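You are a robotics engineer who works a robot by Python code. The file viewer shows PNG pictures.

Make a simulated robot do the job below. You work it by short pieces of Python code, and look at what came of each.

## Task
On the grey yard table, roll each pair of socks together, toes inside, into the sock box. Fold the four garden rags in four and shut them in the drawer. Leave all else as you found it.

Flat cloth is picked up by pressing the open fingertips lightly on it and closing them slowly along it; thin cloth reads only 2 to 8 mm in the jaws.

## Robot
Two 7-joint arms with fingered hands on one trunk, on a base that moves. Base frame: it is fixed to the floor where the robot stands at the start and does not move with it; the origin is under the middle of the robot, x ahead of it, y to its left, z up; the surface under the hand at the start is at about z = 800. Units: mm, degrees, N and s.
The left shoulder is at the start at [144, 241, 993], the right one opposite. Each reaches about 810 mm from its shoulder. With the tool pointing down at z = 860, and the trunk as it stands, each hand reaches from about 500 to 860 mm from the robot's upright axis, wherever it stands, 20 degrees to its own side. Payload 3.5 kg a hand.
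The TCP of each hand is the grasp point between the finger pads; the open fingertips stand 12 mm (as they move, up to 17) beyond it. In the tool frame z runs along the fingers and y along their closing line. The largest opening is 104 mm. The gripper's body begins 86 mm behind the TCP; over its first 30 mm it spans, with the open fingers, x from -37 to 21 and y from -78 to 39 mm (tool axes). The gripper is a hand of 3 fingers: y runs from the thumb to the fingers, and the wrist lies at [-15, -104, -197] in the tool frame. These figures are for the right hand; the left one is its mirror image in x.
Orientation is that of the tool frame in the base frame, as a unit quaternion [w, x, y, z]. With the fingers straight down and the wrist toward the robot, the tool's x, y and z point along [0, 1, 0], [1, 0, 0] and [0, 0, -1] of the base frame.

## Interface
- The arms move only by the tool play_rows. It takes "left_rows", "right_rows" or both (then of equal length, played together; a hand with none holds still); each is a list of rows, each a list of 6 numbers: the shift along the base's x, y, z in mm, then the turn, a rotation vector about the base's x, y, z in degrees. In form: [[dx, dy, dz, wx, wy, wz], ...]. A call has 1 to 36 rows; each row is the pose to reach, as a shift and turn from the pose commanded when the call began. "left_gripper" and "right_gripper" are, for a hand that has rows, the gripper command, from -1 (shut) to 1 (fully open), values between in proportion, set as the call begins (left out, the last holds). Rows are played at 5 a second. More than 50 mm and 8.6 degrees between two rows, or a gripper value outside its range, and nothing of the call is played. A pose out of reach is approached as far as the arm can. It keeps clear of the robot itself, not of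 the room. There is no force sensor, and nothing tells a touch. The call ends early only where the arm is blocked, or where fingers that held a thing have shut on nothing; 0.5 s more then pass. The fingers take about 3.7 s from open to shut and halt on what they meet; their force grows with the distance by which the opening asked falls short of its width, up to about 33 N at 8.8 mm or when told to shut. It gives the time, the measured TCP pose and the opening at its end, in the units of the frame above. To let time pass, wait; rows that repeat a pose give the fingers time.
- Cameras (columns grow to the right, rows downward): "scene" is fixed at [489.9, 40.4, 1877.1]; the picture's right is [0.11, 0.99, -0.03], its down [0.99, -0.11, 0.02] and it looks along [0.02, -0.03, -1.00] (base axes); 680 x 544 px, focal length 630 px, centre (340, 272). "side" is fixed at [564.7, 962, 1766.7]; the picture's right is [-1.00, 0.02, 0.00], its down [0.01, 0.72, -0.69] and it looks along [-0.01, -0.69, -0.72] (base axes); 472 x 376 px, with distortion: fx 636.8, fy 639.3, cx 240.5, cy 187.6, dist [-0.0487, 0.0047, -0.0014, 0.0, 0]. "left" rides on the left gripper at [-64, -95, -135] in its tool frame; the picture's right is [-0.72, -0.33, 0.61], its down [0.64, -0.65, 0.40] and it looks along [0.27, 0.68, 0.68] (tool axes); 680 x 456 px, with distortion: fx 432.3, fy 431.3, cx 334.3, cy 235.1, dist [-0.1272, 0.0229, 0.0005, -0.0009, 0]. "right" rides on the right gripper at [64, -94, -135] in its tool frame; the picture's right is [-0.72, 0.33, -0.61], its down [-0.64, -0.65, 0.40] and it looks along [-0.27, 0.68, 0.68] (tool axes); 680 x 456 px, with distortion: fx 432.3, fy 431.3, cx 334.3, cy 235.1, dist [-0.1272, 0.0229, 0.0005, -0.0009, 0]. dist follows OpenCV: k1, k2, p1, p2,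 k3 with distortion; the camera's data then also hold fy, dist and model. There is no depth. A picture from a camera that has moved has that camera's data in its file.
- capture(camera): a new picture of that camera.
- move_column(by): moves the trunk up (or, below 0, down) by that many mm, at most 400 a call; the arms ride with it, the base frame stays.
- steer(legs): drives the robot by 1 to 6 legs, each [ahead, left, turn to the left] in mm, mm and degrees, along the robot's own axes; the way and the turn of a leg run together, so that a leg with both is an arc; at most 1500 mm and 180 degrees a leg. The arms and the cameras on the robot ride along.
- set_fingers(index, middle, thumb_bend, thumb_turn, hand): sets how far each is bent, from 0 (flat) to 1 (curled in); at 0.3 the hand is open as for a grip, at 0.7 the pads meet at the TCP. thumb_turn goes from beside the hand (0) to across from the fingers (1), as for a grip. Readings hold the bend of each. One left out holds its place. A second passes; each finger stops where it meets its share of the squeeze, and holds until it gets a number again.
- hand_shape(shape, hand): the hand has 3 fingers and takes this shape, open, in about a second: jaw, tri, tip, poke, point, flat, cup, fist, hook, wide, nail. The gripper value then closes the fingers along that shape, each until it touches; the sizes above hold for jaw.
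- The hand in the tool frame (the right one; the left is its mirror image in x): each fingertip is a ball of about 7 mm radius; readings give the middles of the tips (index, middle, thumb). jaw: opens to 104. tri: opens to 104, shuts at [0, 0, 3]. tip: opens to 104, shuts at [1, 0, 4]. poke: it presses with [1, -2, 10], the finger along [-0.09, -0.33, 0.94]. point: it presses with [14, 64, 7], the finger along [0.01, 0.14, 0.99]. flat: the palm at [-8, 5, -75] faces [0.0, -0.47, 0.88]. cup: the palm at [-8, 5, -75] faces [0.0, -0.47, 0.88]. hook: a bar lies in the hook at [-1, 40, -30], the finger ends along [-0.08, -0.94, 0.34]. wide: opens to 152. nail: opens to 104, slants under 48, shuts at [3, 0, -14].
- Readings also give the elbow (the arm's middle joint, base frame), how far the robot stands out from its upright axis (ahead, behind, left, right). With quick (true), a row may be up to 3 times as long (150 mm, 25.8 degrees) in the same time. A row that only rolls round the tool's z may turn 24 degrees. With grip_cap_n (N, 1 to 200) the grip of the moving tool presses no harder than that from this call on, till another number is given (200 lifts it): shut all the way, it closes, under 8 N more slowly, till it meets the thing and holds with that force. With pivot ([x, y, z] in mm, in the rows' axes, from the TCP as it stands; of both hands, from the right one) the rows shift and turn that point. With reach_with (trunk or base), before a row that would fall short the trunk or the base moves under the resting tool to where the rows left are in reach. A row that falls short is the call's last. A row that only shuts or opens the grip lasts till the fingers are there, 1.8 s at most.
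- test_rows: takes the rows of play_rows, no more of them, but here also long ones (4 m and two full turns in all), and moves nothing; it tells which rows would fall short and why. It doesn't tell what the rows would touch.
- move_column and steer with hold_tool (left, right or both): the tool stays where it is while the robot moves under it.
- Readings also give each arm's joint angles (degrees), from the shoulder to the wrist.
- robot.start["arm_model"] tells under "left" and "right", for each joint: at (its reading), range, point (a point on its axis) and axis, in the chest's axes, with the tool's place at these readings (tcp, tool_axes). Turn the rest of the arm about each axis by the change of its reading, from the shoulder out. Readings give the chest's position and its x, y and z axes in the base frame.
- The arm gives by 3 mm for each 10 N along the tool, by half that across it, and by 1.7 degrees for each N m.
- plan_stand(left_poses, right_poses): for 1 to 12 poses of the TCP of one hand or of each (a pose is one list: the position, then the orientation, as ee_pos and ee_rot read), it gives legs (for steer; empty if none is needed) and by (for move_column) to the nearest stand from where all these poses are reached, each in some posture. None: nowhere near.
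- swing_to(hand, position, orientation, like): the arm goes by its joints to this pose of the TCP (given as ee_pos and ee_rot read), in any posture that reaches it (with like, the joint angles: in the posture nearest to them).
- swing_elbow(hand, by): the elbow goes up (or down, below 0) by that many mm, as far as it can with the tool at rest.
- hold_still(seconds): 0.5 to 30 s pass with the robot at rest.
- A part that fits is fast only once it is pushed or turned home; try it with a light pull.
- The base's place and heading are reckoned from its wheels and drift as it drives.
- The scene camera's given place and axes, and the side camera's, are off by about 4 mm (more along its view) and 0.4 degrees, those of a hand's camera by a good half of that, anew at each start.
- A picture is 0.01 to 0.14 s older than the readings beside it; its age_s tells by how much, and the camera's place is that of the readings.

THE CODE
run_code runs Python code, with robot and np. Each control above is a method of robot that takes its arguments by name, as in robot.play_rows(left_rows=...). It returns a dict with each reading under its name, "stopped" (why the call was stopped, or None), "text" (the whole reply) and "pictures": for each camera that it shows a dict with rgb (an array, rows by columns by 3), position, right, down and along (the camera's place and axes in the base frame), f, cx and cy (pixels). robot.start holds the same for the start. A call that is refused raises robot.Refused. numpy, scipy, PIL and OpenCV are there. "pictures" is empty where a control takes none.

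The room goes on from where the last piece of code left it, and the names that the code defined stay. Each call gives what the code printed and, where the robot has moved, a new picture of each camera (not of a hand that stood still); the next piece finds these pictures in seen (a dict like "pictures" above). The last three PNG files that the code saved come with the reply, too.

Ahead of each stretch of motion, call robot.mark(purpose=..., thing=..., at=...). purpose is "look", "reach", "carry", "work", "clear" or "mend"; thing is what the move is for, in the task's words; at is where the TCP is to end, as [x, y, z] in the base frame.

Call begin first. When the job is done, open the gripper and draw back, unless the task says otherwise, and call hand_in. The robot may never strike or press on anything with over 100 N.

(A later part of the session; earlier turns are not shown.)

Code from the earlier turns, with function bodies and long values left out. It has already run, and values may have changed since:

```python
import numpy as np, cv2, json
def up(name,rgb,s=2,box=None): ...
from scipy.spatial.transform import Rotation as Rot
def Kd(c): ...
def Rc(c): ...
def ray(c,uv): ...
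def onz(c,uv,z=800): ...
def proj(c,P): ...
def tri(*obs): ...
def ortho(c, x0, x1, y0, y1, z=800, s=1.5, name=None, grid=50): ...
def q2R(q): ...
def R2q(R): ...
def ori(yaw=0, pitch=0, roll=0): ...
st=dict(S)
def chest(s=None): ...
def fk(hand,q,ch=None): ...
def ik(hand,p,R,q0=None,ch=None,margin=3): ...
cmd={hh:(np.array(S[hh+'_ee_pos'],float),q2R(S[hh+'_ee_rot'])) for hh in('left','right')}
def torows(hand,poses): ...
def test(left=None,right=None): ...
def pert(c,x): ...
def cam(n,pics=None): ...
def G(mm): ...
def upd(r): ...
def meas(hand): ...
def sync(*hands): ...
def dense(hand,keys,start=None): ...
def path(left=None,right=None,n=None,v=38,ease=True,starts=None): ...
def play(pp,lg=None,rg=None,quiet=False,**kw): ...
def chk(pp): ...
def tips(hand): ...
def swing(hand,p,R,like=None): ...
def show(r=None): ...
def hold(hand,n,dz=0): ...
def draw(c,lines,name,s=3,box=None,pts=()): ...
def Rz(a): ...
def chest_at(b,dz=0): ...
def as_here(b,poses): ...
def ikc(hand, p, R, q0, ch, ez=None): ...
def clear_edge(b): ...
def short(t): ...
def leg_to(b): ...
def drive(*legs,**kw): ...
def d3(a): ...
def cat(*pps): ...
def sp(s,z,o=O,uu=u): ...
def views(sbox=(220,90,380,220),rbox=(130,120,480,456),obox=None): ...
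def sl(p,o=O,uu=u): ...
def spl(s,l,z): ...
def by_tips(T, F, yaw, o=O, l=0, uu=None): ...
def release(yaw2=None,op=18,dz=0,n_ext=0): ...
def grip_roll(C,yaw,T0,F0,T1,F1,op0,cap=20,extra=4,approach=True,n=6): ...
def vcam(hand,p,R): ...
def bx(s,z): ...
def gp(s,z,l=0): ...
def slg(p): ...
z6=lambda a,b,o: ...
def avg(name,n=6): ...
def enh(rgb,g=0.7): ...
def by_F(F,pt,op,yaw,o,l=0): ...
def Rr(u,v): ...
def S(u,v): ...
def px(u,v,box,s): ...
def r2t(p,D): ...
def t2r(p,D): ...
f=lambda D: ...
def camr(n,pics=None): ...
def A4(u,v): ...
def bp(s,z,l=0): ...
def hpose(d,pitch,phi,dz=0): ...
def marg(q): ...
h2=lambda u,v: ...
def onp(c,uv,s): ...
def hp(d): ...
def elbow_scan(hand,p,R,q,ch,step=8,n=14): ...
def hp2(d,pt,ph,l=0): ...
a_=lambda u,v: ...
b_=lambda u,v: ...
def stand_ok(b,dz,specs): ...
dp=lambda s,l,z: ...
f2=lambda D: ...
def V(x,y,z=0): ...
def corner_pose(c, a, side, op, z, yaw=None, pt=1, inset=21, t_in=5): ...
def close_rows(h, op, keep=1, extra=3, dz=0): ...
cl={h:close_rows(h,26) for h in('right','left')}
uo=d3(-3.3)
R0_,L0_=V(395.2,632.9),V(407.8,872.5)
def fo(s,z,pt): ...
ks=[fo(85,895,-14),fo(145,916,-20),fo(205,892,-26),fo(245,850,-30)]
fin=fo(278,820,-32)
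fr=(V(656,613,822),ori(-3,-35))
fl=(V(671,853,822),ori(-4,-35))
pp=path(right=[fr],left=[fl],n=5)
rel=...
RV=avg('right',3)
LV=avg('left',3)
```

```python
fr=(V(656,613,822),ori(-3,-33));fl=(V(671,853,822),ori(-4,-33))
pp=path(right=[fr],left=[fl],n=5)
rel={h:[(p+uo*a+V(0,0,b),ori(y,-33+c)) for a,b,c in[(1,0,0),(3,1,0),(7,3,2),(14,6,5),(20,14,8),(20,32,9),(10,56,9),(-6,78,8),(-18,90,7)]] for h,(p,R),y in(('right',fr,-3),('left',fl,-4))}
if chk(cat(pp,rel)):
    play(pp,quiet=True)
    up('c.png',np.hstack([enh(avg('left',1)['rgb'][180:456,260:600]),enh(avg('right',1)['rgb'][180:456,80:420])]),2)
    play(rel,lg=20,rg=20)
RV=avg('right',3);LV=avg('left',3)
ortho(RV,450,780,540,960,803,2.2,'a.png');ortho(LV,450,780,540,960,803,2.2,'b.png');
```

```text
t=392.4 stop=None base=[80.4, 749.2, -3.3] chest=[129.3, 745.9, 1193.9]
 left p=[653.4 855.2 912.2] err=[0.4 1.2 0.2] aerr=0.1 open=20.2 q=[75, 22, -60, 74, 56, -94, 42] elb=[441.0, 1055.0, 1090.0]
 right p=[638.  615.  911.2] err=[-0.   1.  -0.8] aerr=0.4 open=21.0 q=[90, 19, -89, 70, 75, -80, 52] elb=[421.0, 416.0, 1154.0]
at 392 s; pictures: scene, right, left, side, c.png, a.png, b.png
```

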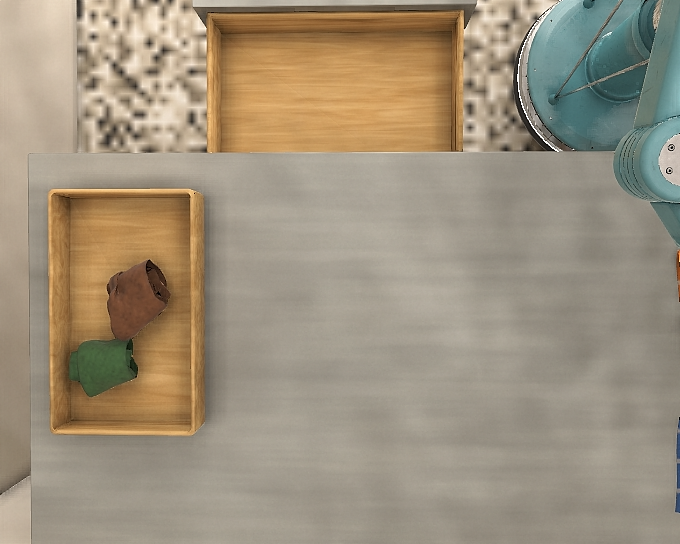

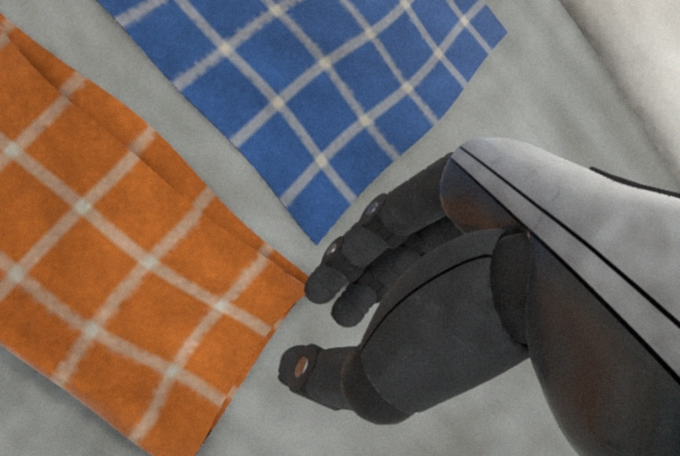

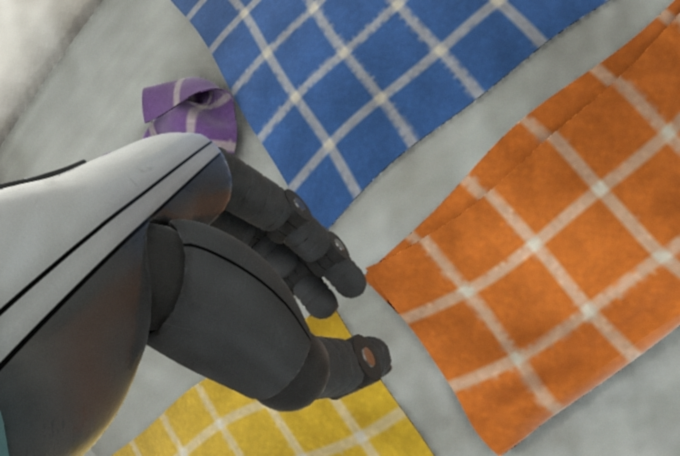

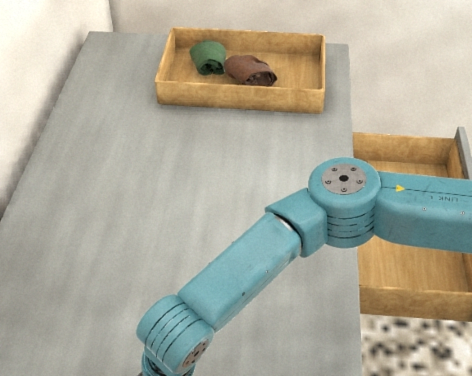

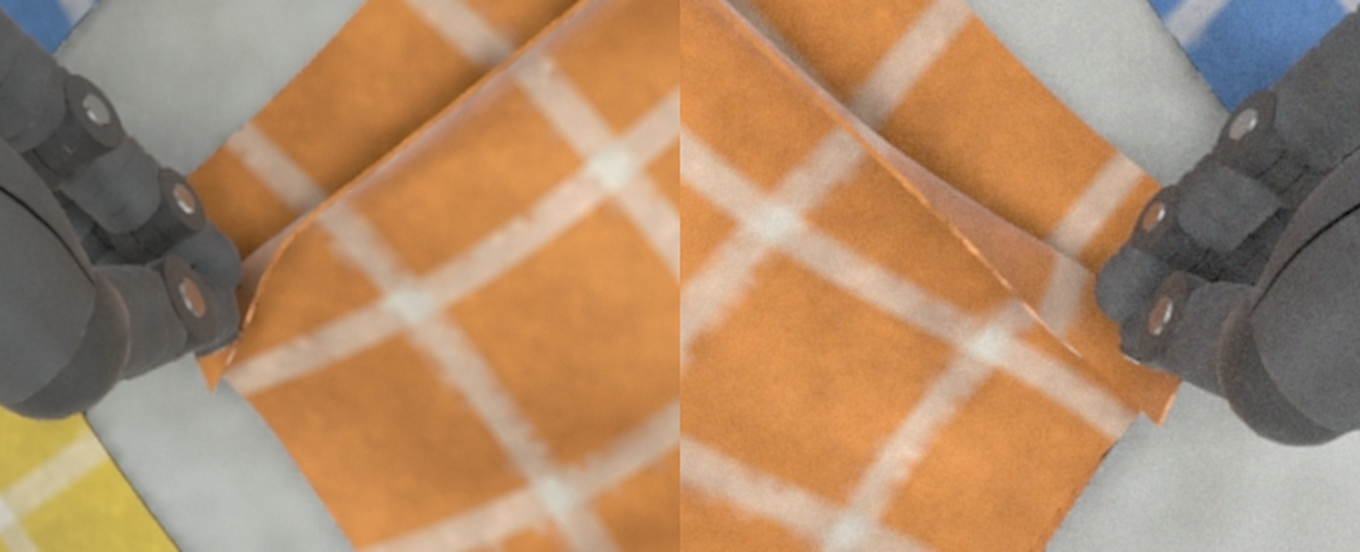

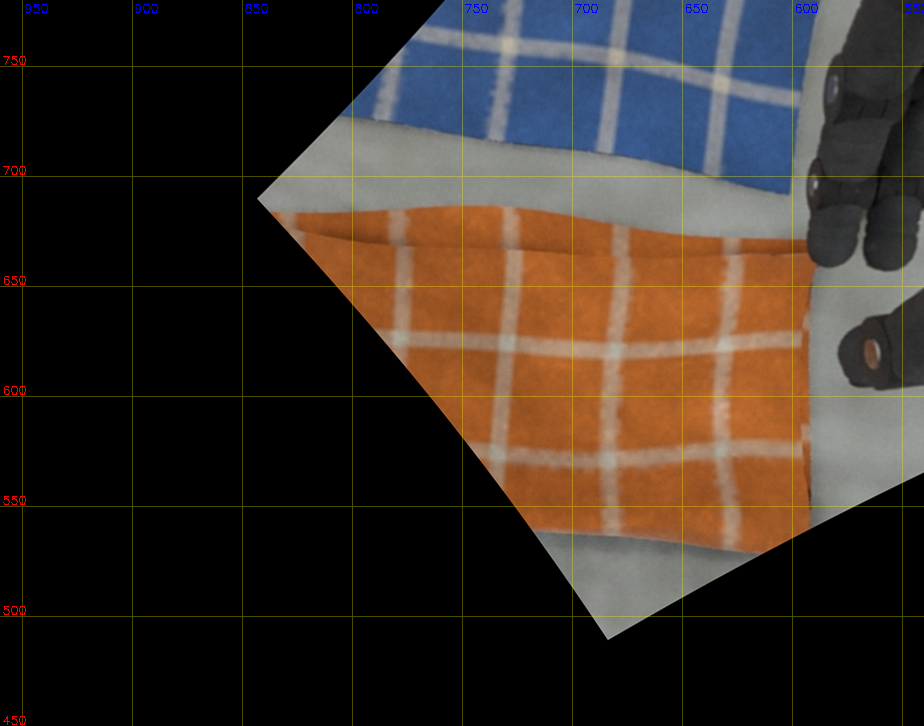

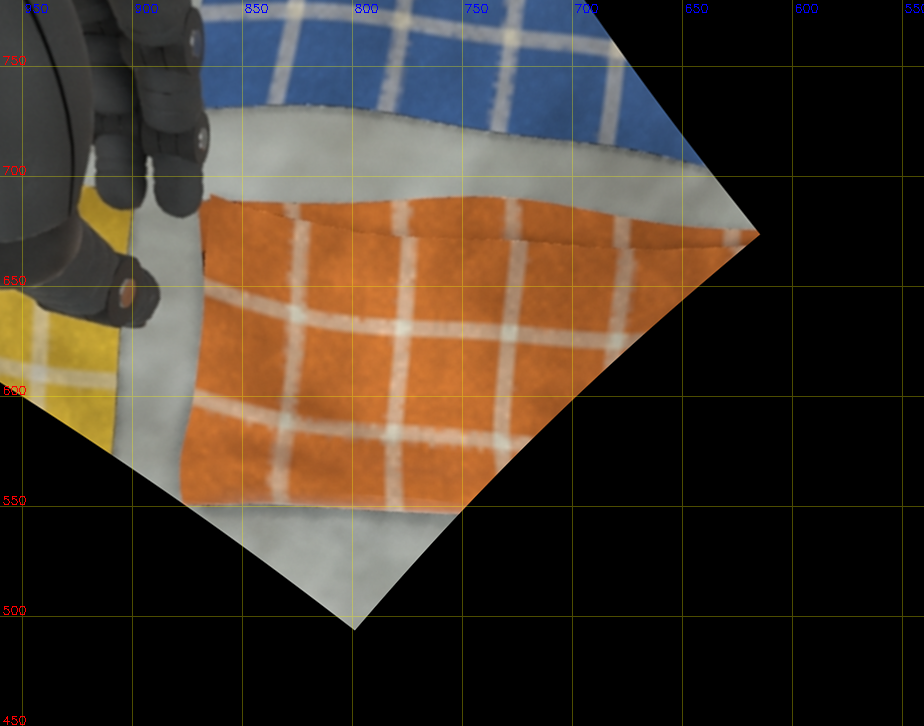

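```python
robot.mark(purpose='reach',thing='orange rag (second fold)',at=[600,618,812])
E0=V(599,592.5);us=d3(85.5)
gR=(E0+us*(5+20.5)+V(0,0,812.2),ori(85.5,1))
lk=(V(600,1040,930),ori(-75,-5))
print(proj(vcam('left',*lk),np.array([V(527,592,803),V(670,592,803),V(690,868,803),V(552,878,803),V(610,735,803)])).round())
pp=path(right=[(V(612,612,880),ori(45,-10)),(gR[0]+V(0,0,25),ori(80,0)),gR],left=[(V(640,930,930),ori(-35,-15)),(V(606,1020,930),ori(-70,-6)),lk])
cl={'right':[(gR[0]+us*12,gR[1])]}
fold=path(right=[(E0+us*142+V(0,0,915),ori(85,-15)),(E0+us*262+V(0,0,826),ori(85,-33))],starts={'right':gR})
print(len(pp['left']),chk(pp),chk({'right':pp['right']+fold['right']}))
```

```text
[[381. -44.]
 [288.  30.]
 [308. 207.]
 [446. 135.]
 [349.  68.]]
right hand would fall short: row 22, 23, 24, 25, 26 (row 22: the arm would meet the other arm; short by 13.0 mm and 2.0 degrees; no clear posture reaches the last pose from here; it does with the base 71.0 mm ahead and 71.0 to the left; it does with the tool turned by [20.0, -20.0, 12.0] degrees about the base axes; with reach_with the robot looks for a place from which the rows are in reach)
right fingertips at the last pose, as now bent (base frame): [[615.0, 867.0, 813.0], [632.0, 865.0, 813.0], [618.0, 838.0, 833.0]]
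15 True False
at 392 s; pictures: scene, side
```

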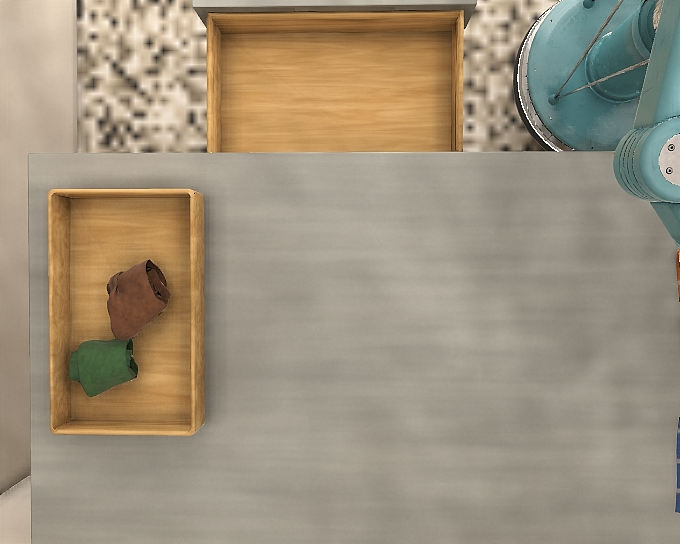

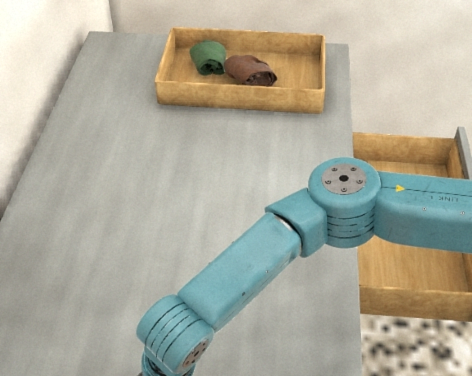

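```python
lk=(V(620,1045,925),ori(-66,3))
print(proj(vcam('left',*lk),np.array([V(527,592,803),V(670,592,803),V(690,868,803),V(552,878,803),V(610,735,803)])).round().tolist())
pp=path(right=[(V(612,612,880),ori(45,-10)),(gR[0]+V(0,0,25),ori(80,0)),gR],left=[(V(645,930,925),ori(-32,-12)),(V(624,1025,925),ori(-61,1)),lk])
if chk(pp): play(pp,rg=26)
print(tips('right').round(1))
up('a.png',enh(avg('right',2)['rgb']),2);
```

```text
[[480.0, -52.0], [375.0, 17.0], [368.0, 192.0], [522.0, 132.0], [431.0, 58.0]]
t=396.0 stop=None base=[80.3, 749.2, -3.3] chest=[128.9, 745.9, 1194.0]
 left p=[ 620.3 1046.   925.7] err=[0.3 1.  0.7] aerr=0.3 open=20.2 q=[54, 60, -41, 86, 98, -70, -50] elb=[317.0, 1226.0, 1091.0]
 right p=[600.9 618.9 813.3] err=[-0.1  1.   1.1] aerr=0.1 open=26.6 q=[71, 29, -80, 70, 103, -56, -61] elb=[375.0, 367.0, 1071.0]
[[596.4 639.3 809.2]
 [613.4 638.6 809.4]
 [599.1 598.2 810.3]]
at 396 s; pictures: scene, right, left, side, a.png
```

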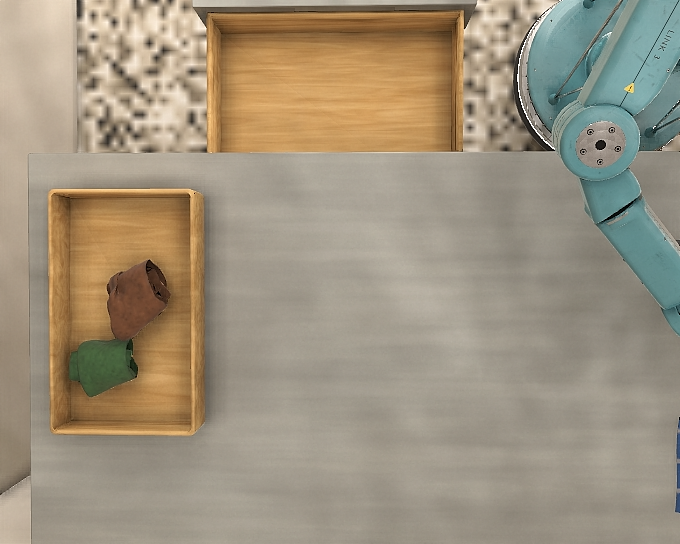

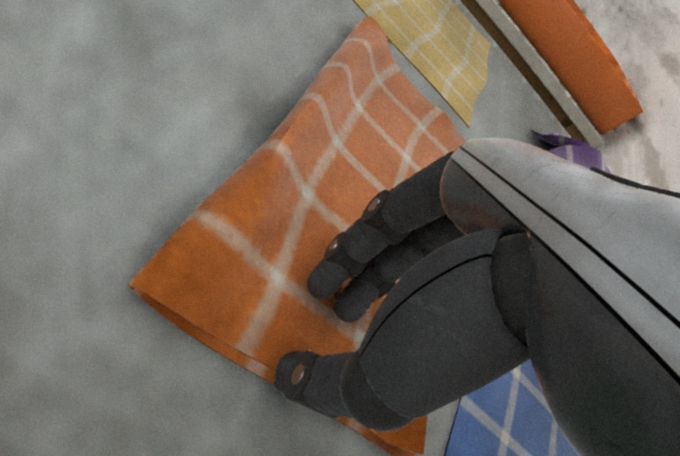

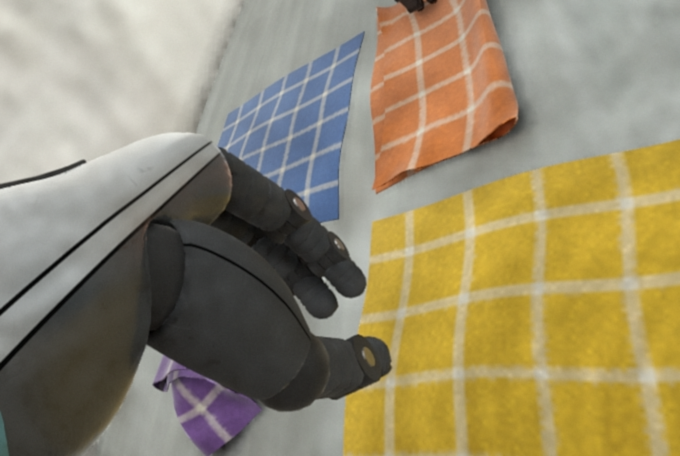

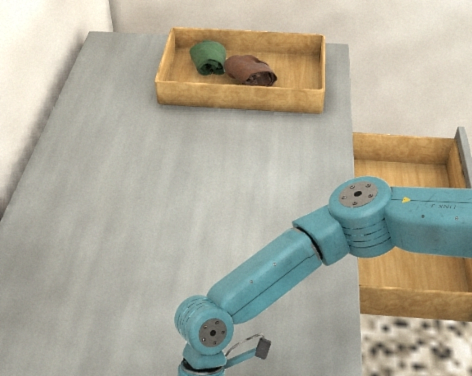

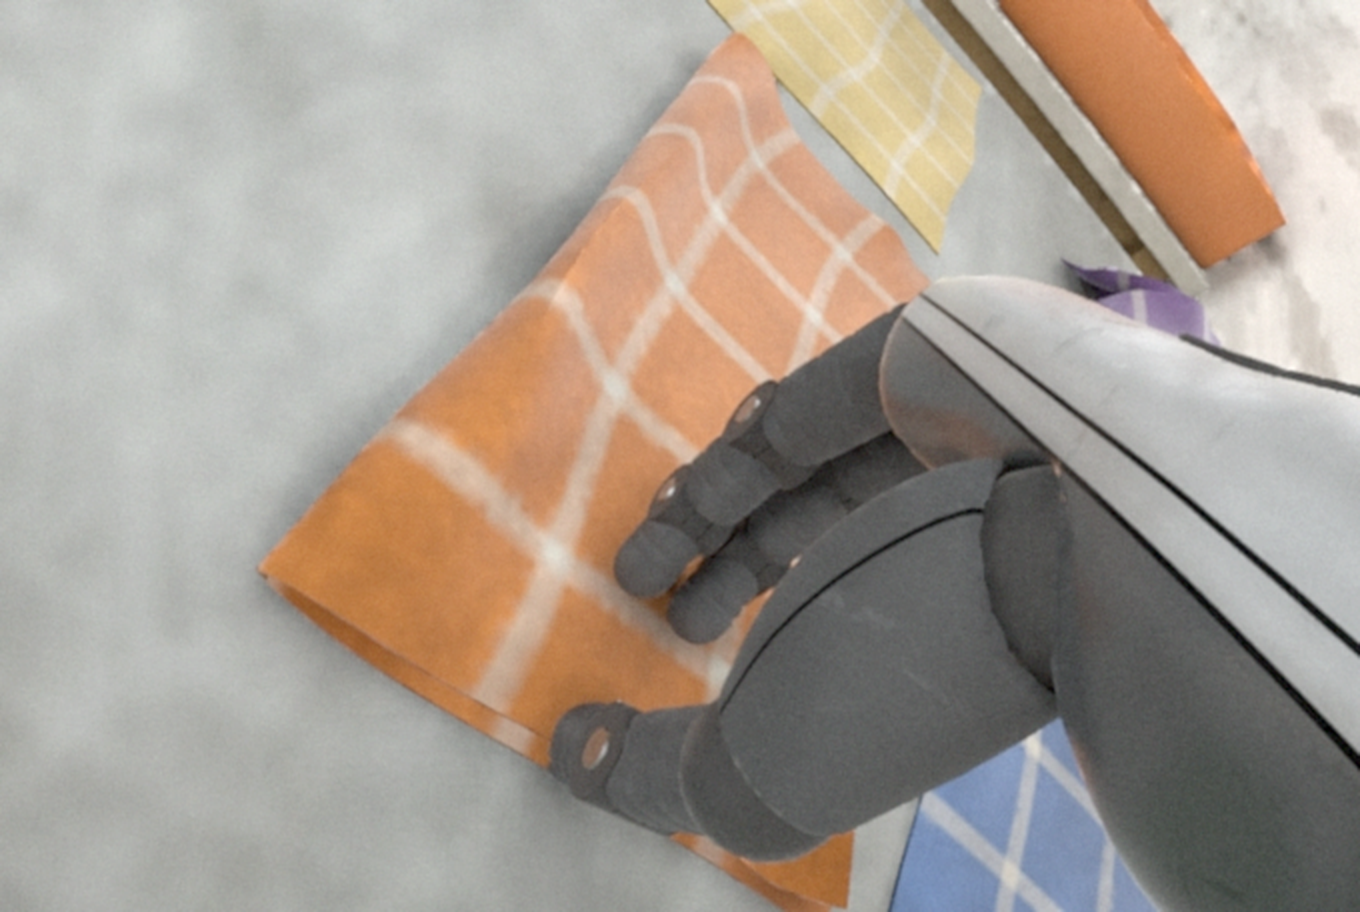

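```python
robot.mark(purpose='work',thing='orange rag (second fold)',at=[620,850,826])
play({'right':close_rows('right',26,dz=-1.0)},rg=0,quiet=True);print(tips('right').round(1),st['right_opening'])
up('c.png',enh(avg('right',1)['rgb']),2,(100,160,500,456))
pp=path(right=[(cmd['right'][0]+us*12+V(0,0,44),ori(85.5,-6))],n=5)
if chk(pp): play(pp)
up('a.png',enh(avg('right',2)['rgb']),2.5,(60,120,500,456));up('b.png',enh(avg('left',3)['rgb']),4,(340,0,560,200))
```

```text
[[595.2 630.1 809.6]
 [610.3 625.3 811.7]
 [602.  626.  811.4]] 0.0
t=400.0 stop=None base=[80.3, 749.2, -3.3] chest=[129.7, 745.9, 1192.4]
 left p=[ 620.2 1045.6  925.6] err=[0.2 0.6 0.6] aerr=0.2 open=20.2 q=[56, 60, -43, 87, 100, -69, -49] elb=[317.0, 1228.0, 1094.0]
 right p=[602.6 642.6 854.5] err=[-0.3  0.8 -0.7] aerr=0.2 open=0.0 q=[80, 26, -85, 75, 97, -60, -48] elb=[398.0, 382.0, 1104.0]
at 400 s; pictures: scene, right, side, c.png, a.png, b.png
```

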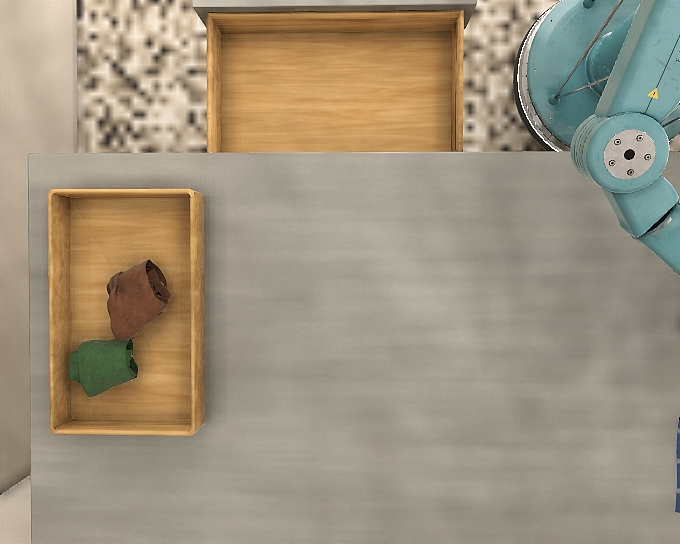

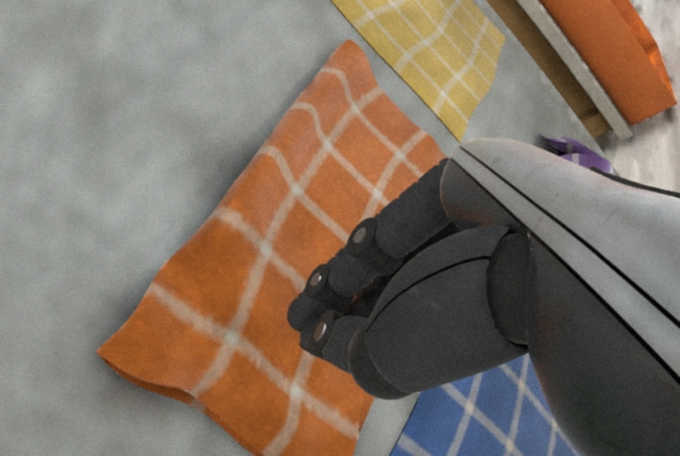

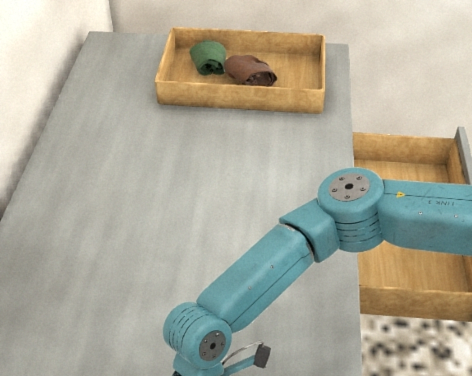

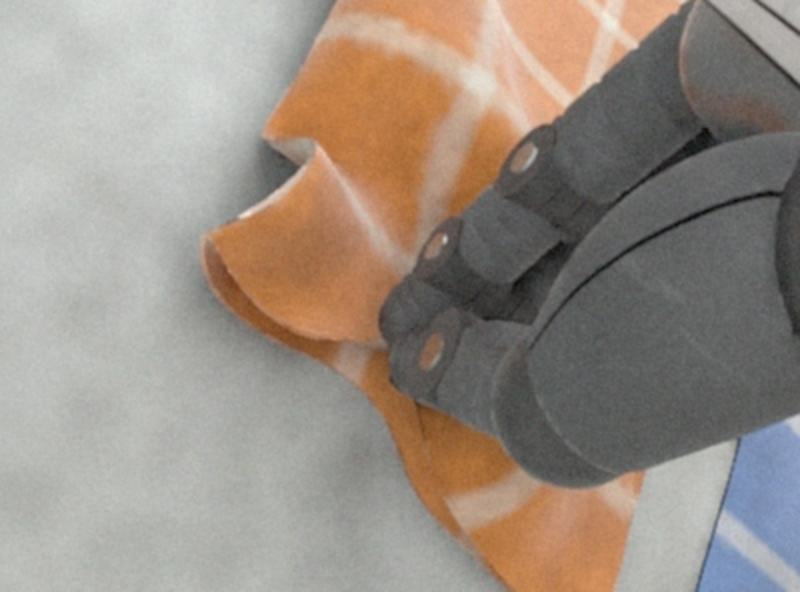

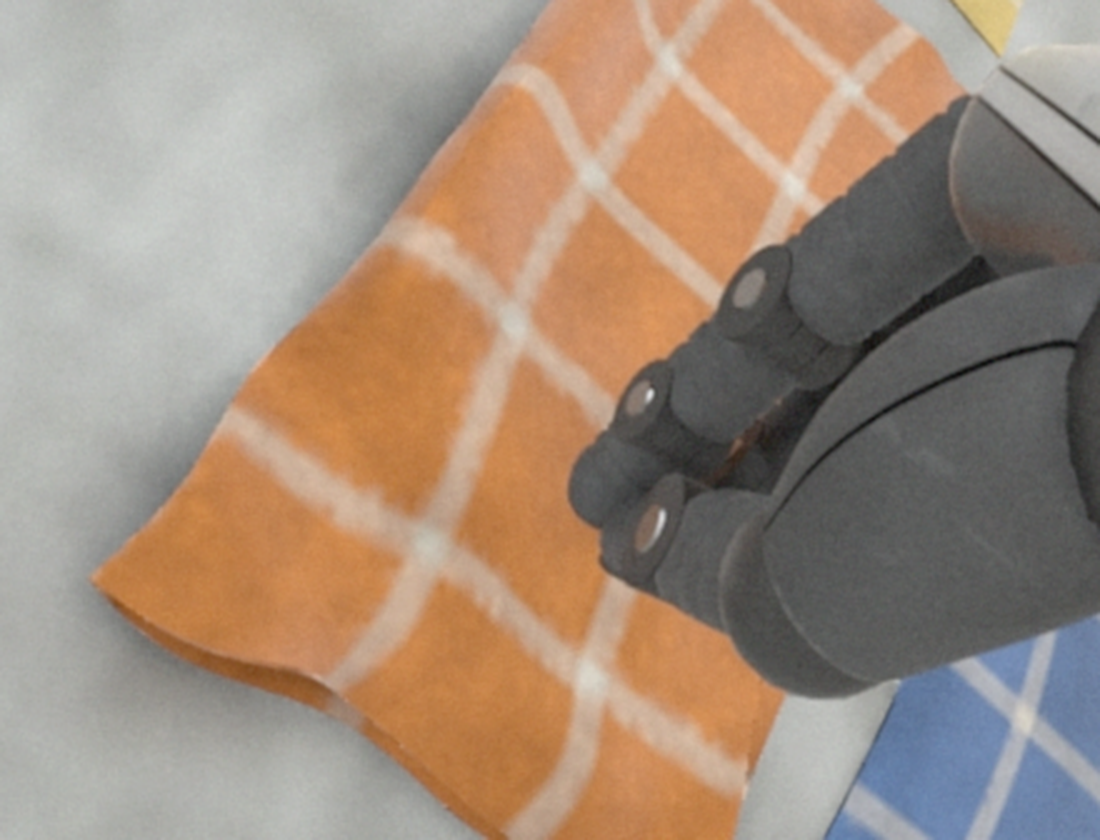

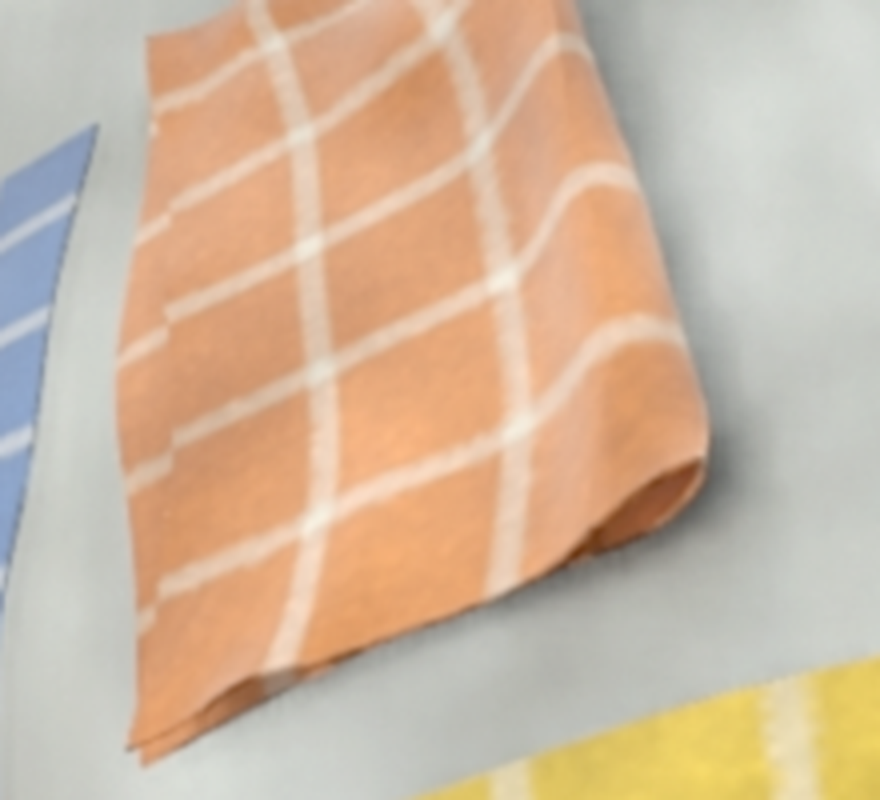

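```python
RV=avg('right',3);ortho(RV,490,720,560,800,803,3.6,'a.png');print(np.array(st['right_fingertips']).round(1),{k:v for k,v in st.items() if 'right' in k and ('bend' in k or 'finger' in k)})
```

```text
[[  7.    2.4   3.7]
 [-11.   -1.3   2.2]
 [ -1.2  -4.1   0.8]] {'right_bend': [0.71, 0.72, 0.7, 1.0], 'right_fingertips': [[7.0, 2.4, 3.7], [-11.0, -1.3, 2.2], [-1.2, -4.1, 0.8]]}
at 400 s; pictures: a.png
```

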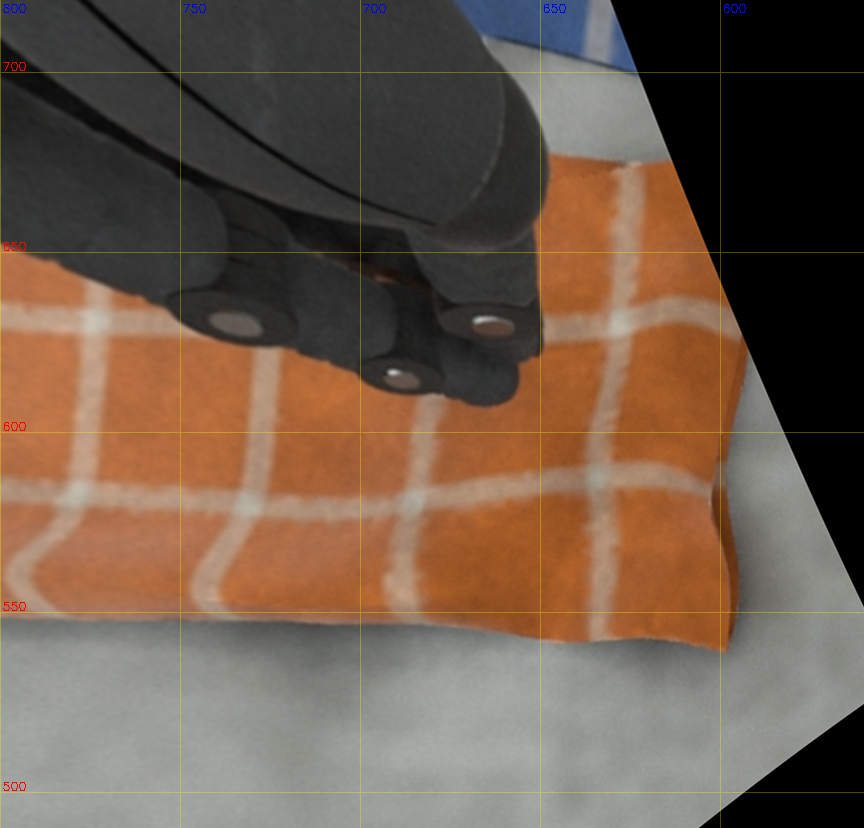

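```python
robot.mark(purpose='mend',thing='orange rag (second fold)',at=[603,637,811])
E0=V(601,598)
g=(E0+us*(10+29.5)+V(0,0,811.0),ori(85.5,-0.6))
pp=path(right=[(g[0]+V(0,0,9),g[1])],n=8)
play(pp,rg=44,quiet=True);print('air',np.array(st['right_fingertips']).round(1).tolist(),st['right_opening'])
play({'right':[(g[0]+V(0,0,4),g[1]),g]},quiet=True)
print('contact',np.array(st['right_fingertips']).round(1).tolist(),st['right_opening'],(meas('right')[0]-g[0]).round(1),np.degrees(Rot.from_matrix(meas('right')[1]@g[1].T).as_rotvec()).round(2));print(tips('right').round(1))
up('c.png',enh(avg('right',2)['rgb']),3,(160,200,460,456))
```

```text
air [[7.2, 30.7, 4.6], [-10.7, 29.1, 4.2], [0.0, -30.1, 2.9]] 44.5
contact [[6.3, 29.2, 3.8], [-11.5, 28.2, 2.9], [0.0, -30.1, 2.9]] 45.4 [-0.4  1.7  2.3] [ 0.14 -0.03  0.03]
[[599.7 668.7 809.3]
 [617.4 666.3 810.2]
 [601.4 609.1 810.6]]
at 403 s; pictures: scene, right, side, c.png
```

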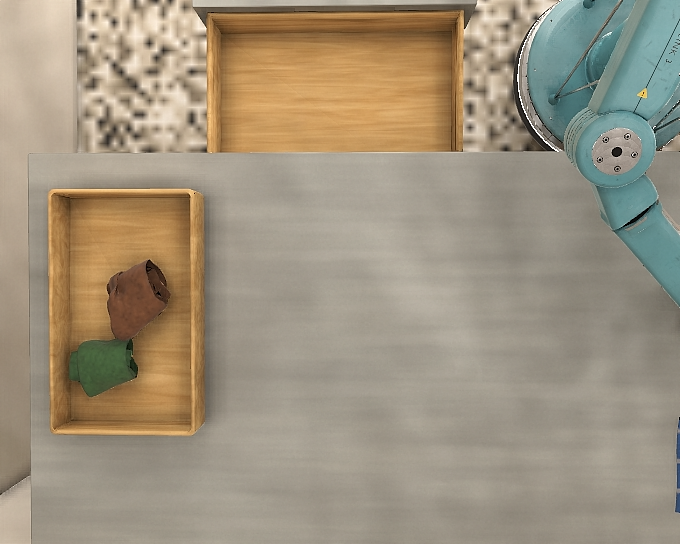

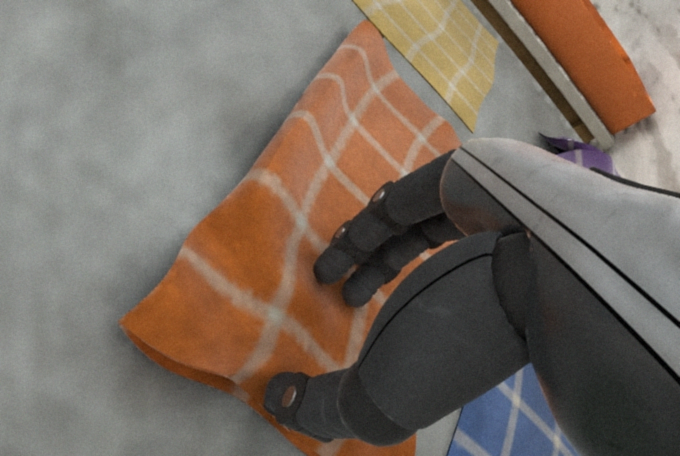

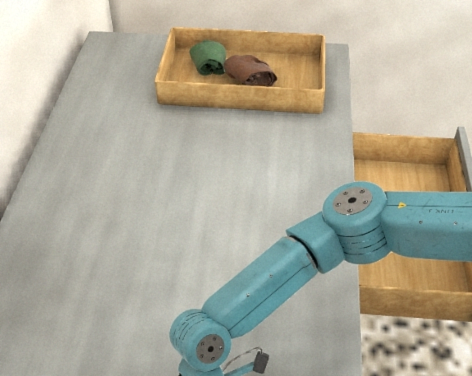

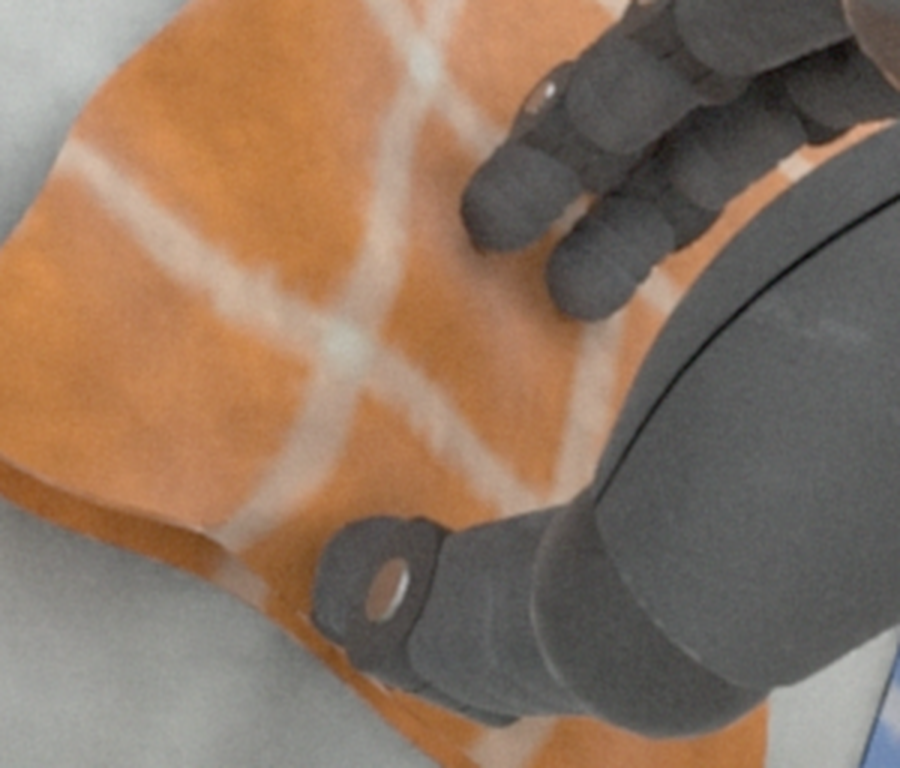

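```python
cmd['right']=(g[0]+V(0,0,-0.4),ori(85.5,0.1))
rows=[cmd['right']]+close_rows('right',44,keep=0.3)
play({'right':rows},rg=0,quiet=True);print(np.array(st['right_fingertips']).round(1).tolist(),st['right_opening'],(meas('right')[0]-cmd['right'][0]).round(1))
up('c.png',enh(avg('right',2)['rgb']),3,(100,160,460,456))
```

```text
[[6.4, 0.0, 2.3], [-7.4, -0.2, 3.5], [-0.9, -14.7, 2.8]] 0.0 [1.3 0.5 4.3]
at 408 s; pictures: scene, right, side, c.png
```

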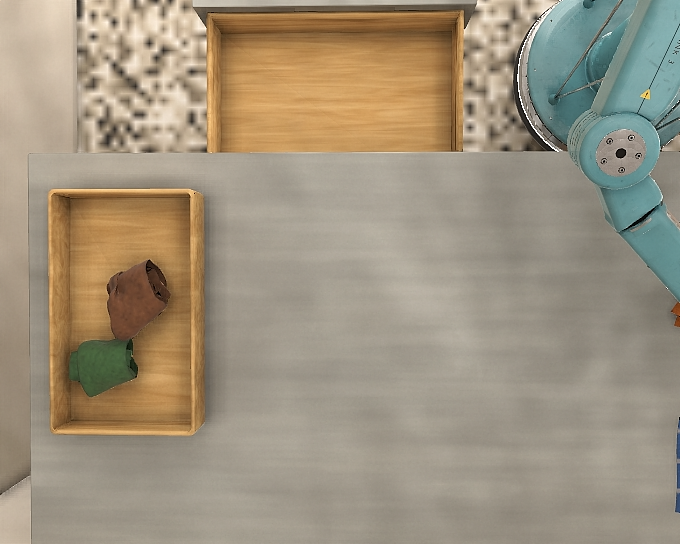

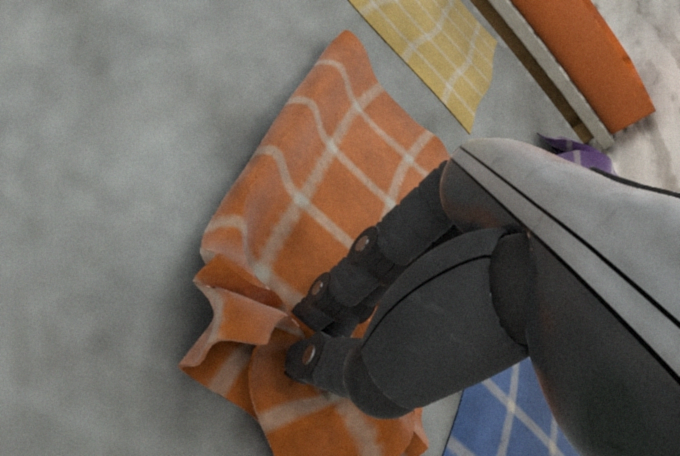

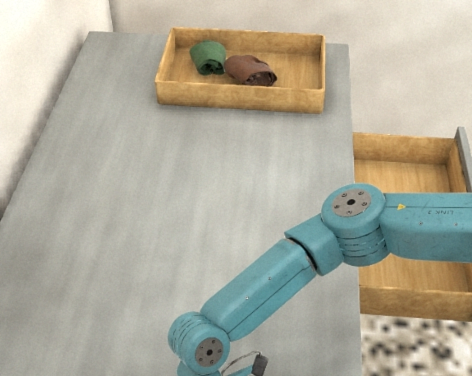

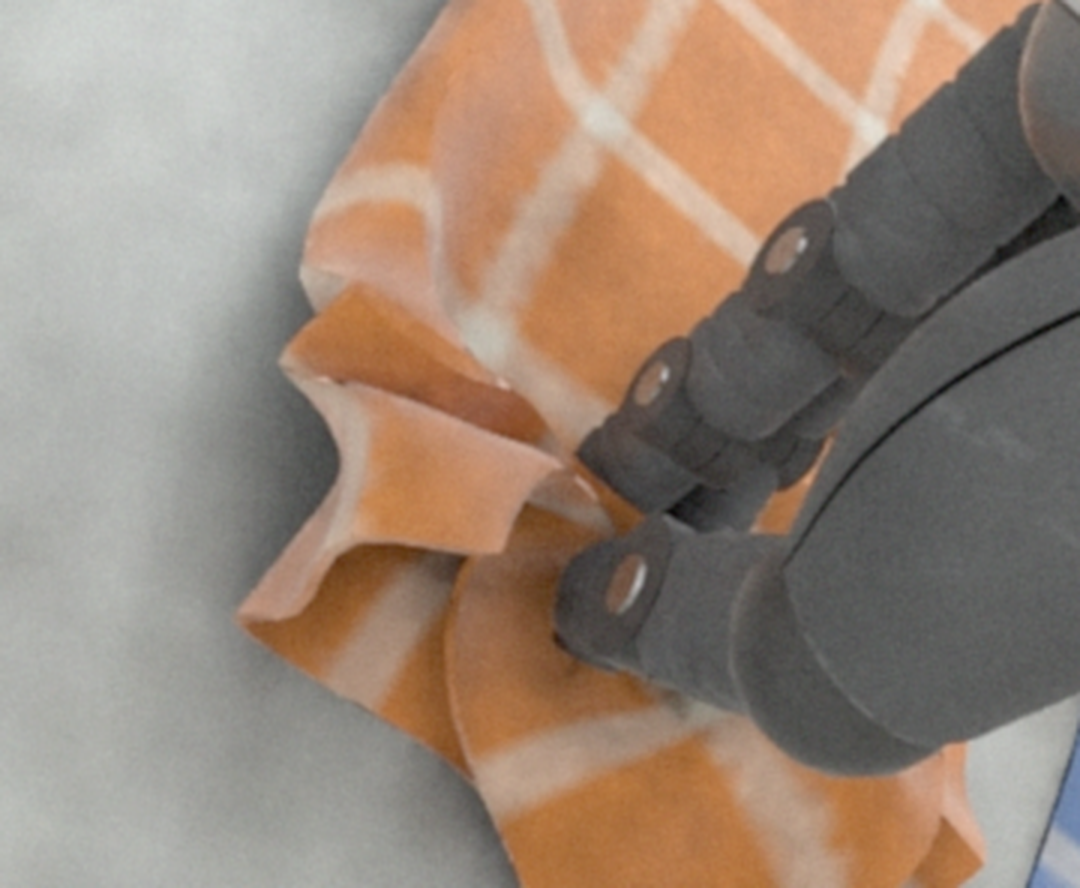

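```python
pp=path(right=[(cmd['right'][0]-us*6+V(0,0,50),ori(85.5,0))],n=5)
if chk(pp): play(pp)
print(np.array(st['right_fingertips']).round(1).tolist())
up('a.png',enh(avg('right',2)['rgb']),2.5,(60,120,500,456));up('b.png',enh(avg('left',3)['rgb']),4,(340,0,560,200))
up('c.png',enh(avg('scene',3)['rgb']),8,(600,200,680,380))
```

```text
t=408.8 stop=None base=[80.4, 749.2, -3.3] chest=[129.5, 745.9, 1193.3]
 left p=[ 620.2 1045.7  925.7] err=[0.2 0.7 0.7] aerr=0.2 open=20.2 q=[56, 60, -43, 87, 100, -69, -50] elb=[317.0, 1228.0, 1094.0]
 right p=[603.8 638.6 860.8] err=[-0.3  0.9  0.2] aerr=0.6 open=0.0 q=[77, 28, -81, 75, 101, -59, -52] elb=[388.0, 369.0, 1096.0]
[[6.4, 0.0, 2.3], [-7.4, -0.2, 3.5], [-0.9, -14.7, 2.8]]
at 409 s; pictures: scene, right, side, a.png, b.png, c.png
```

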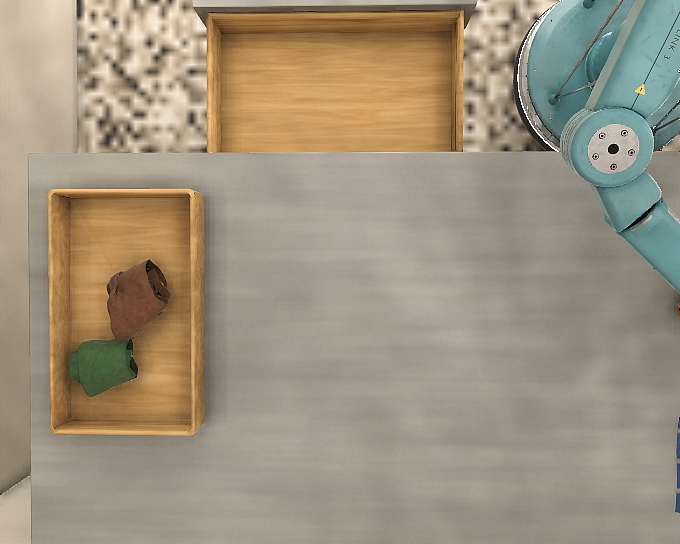

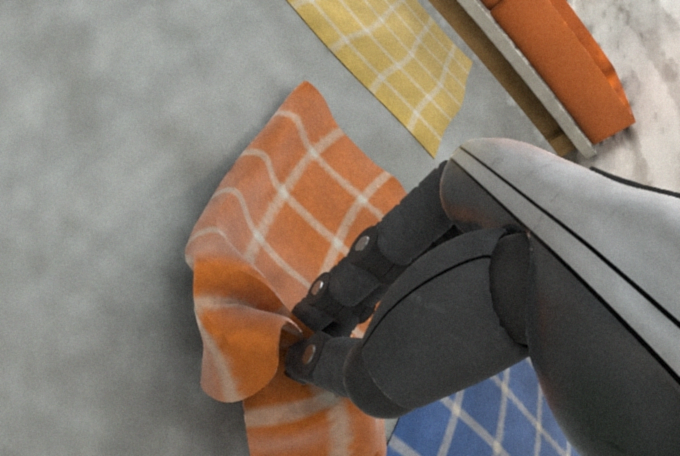

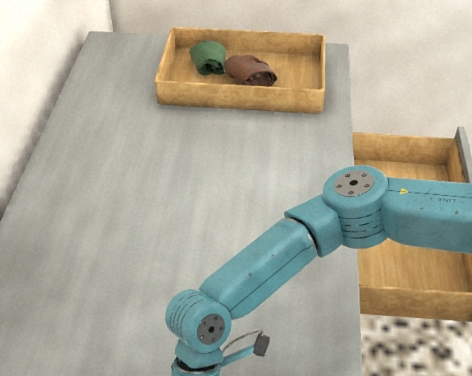

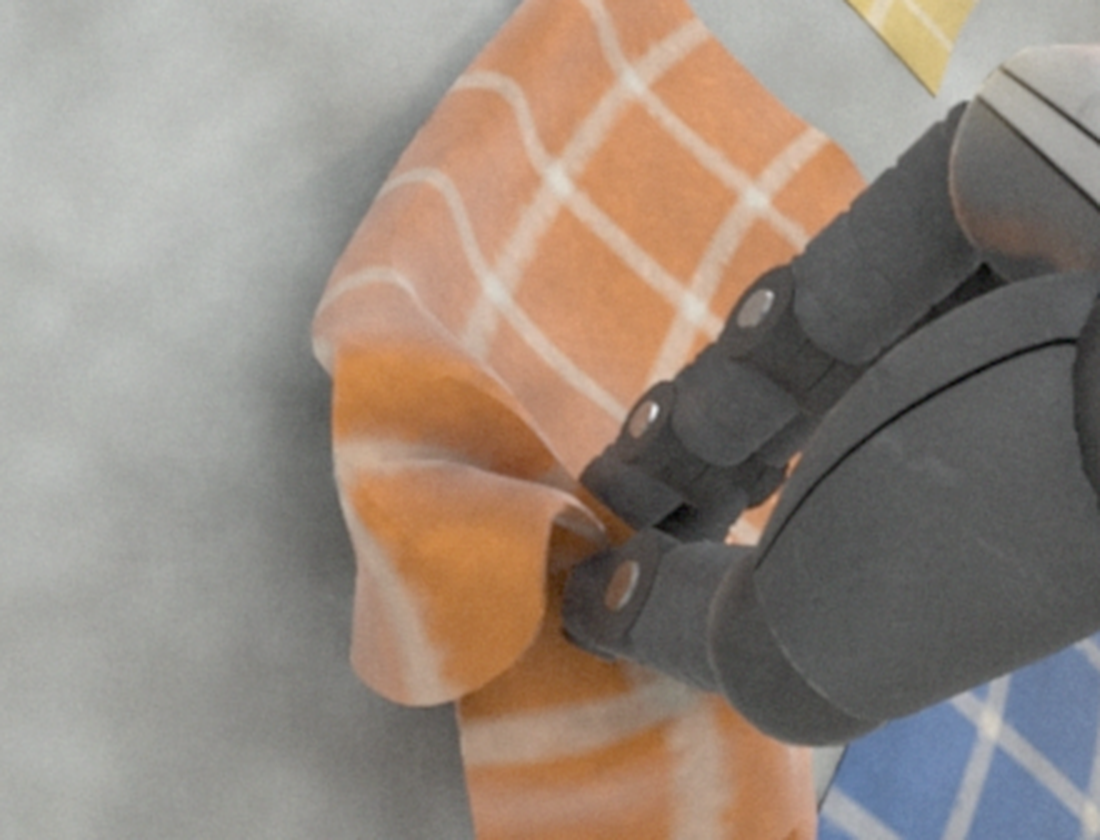

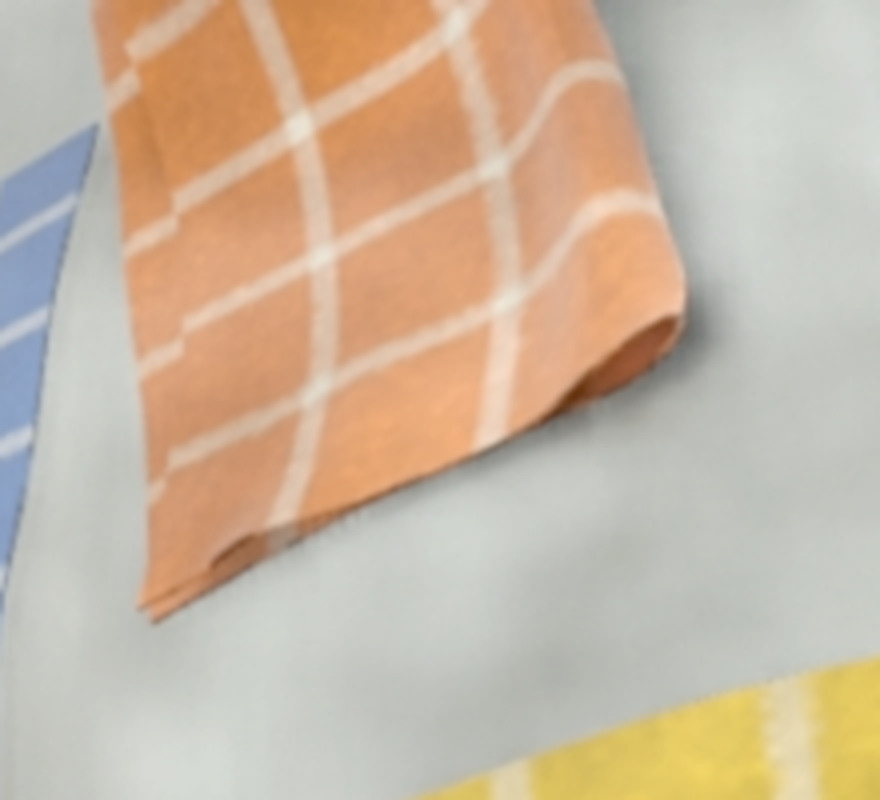

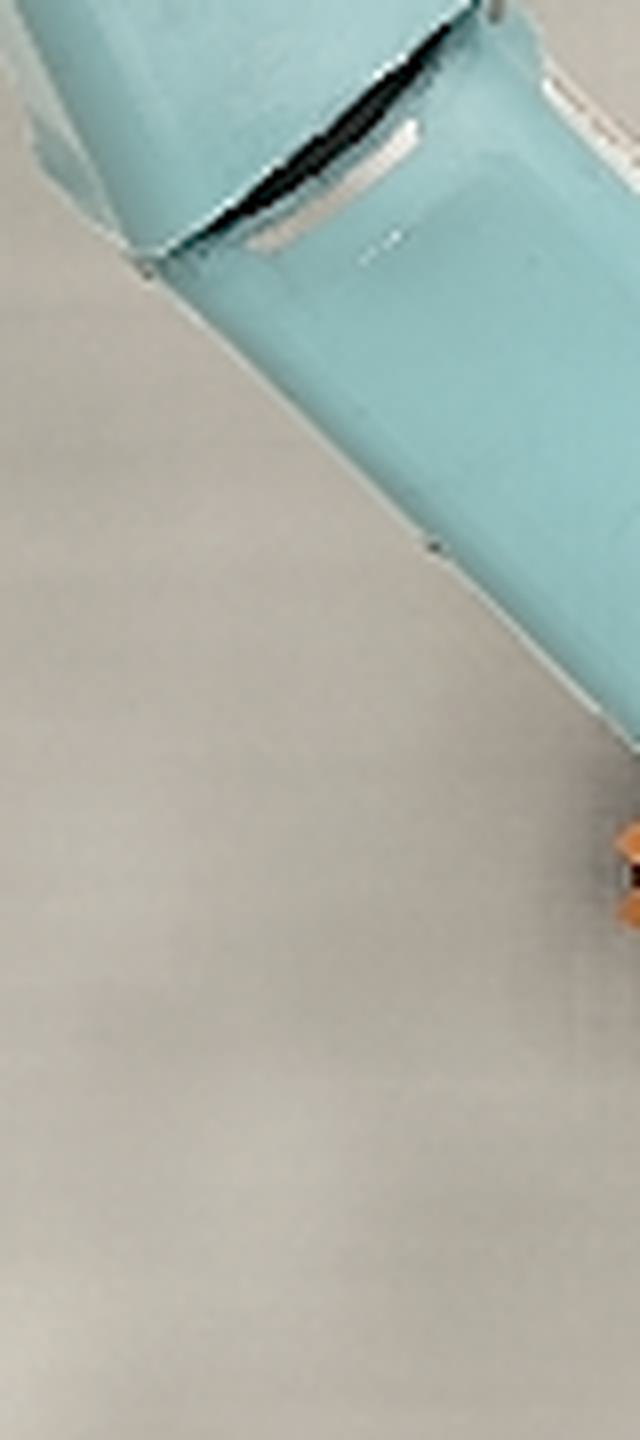

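```python
LV=avg('left',3);ortho(LV,490,720,660,900,803,3.6,'a.png');
```

```text
at 409 s; pictures: a.png
```

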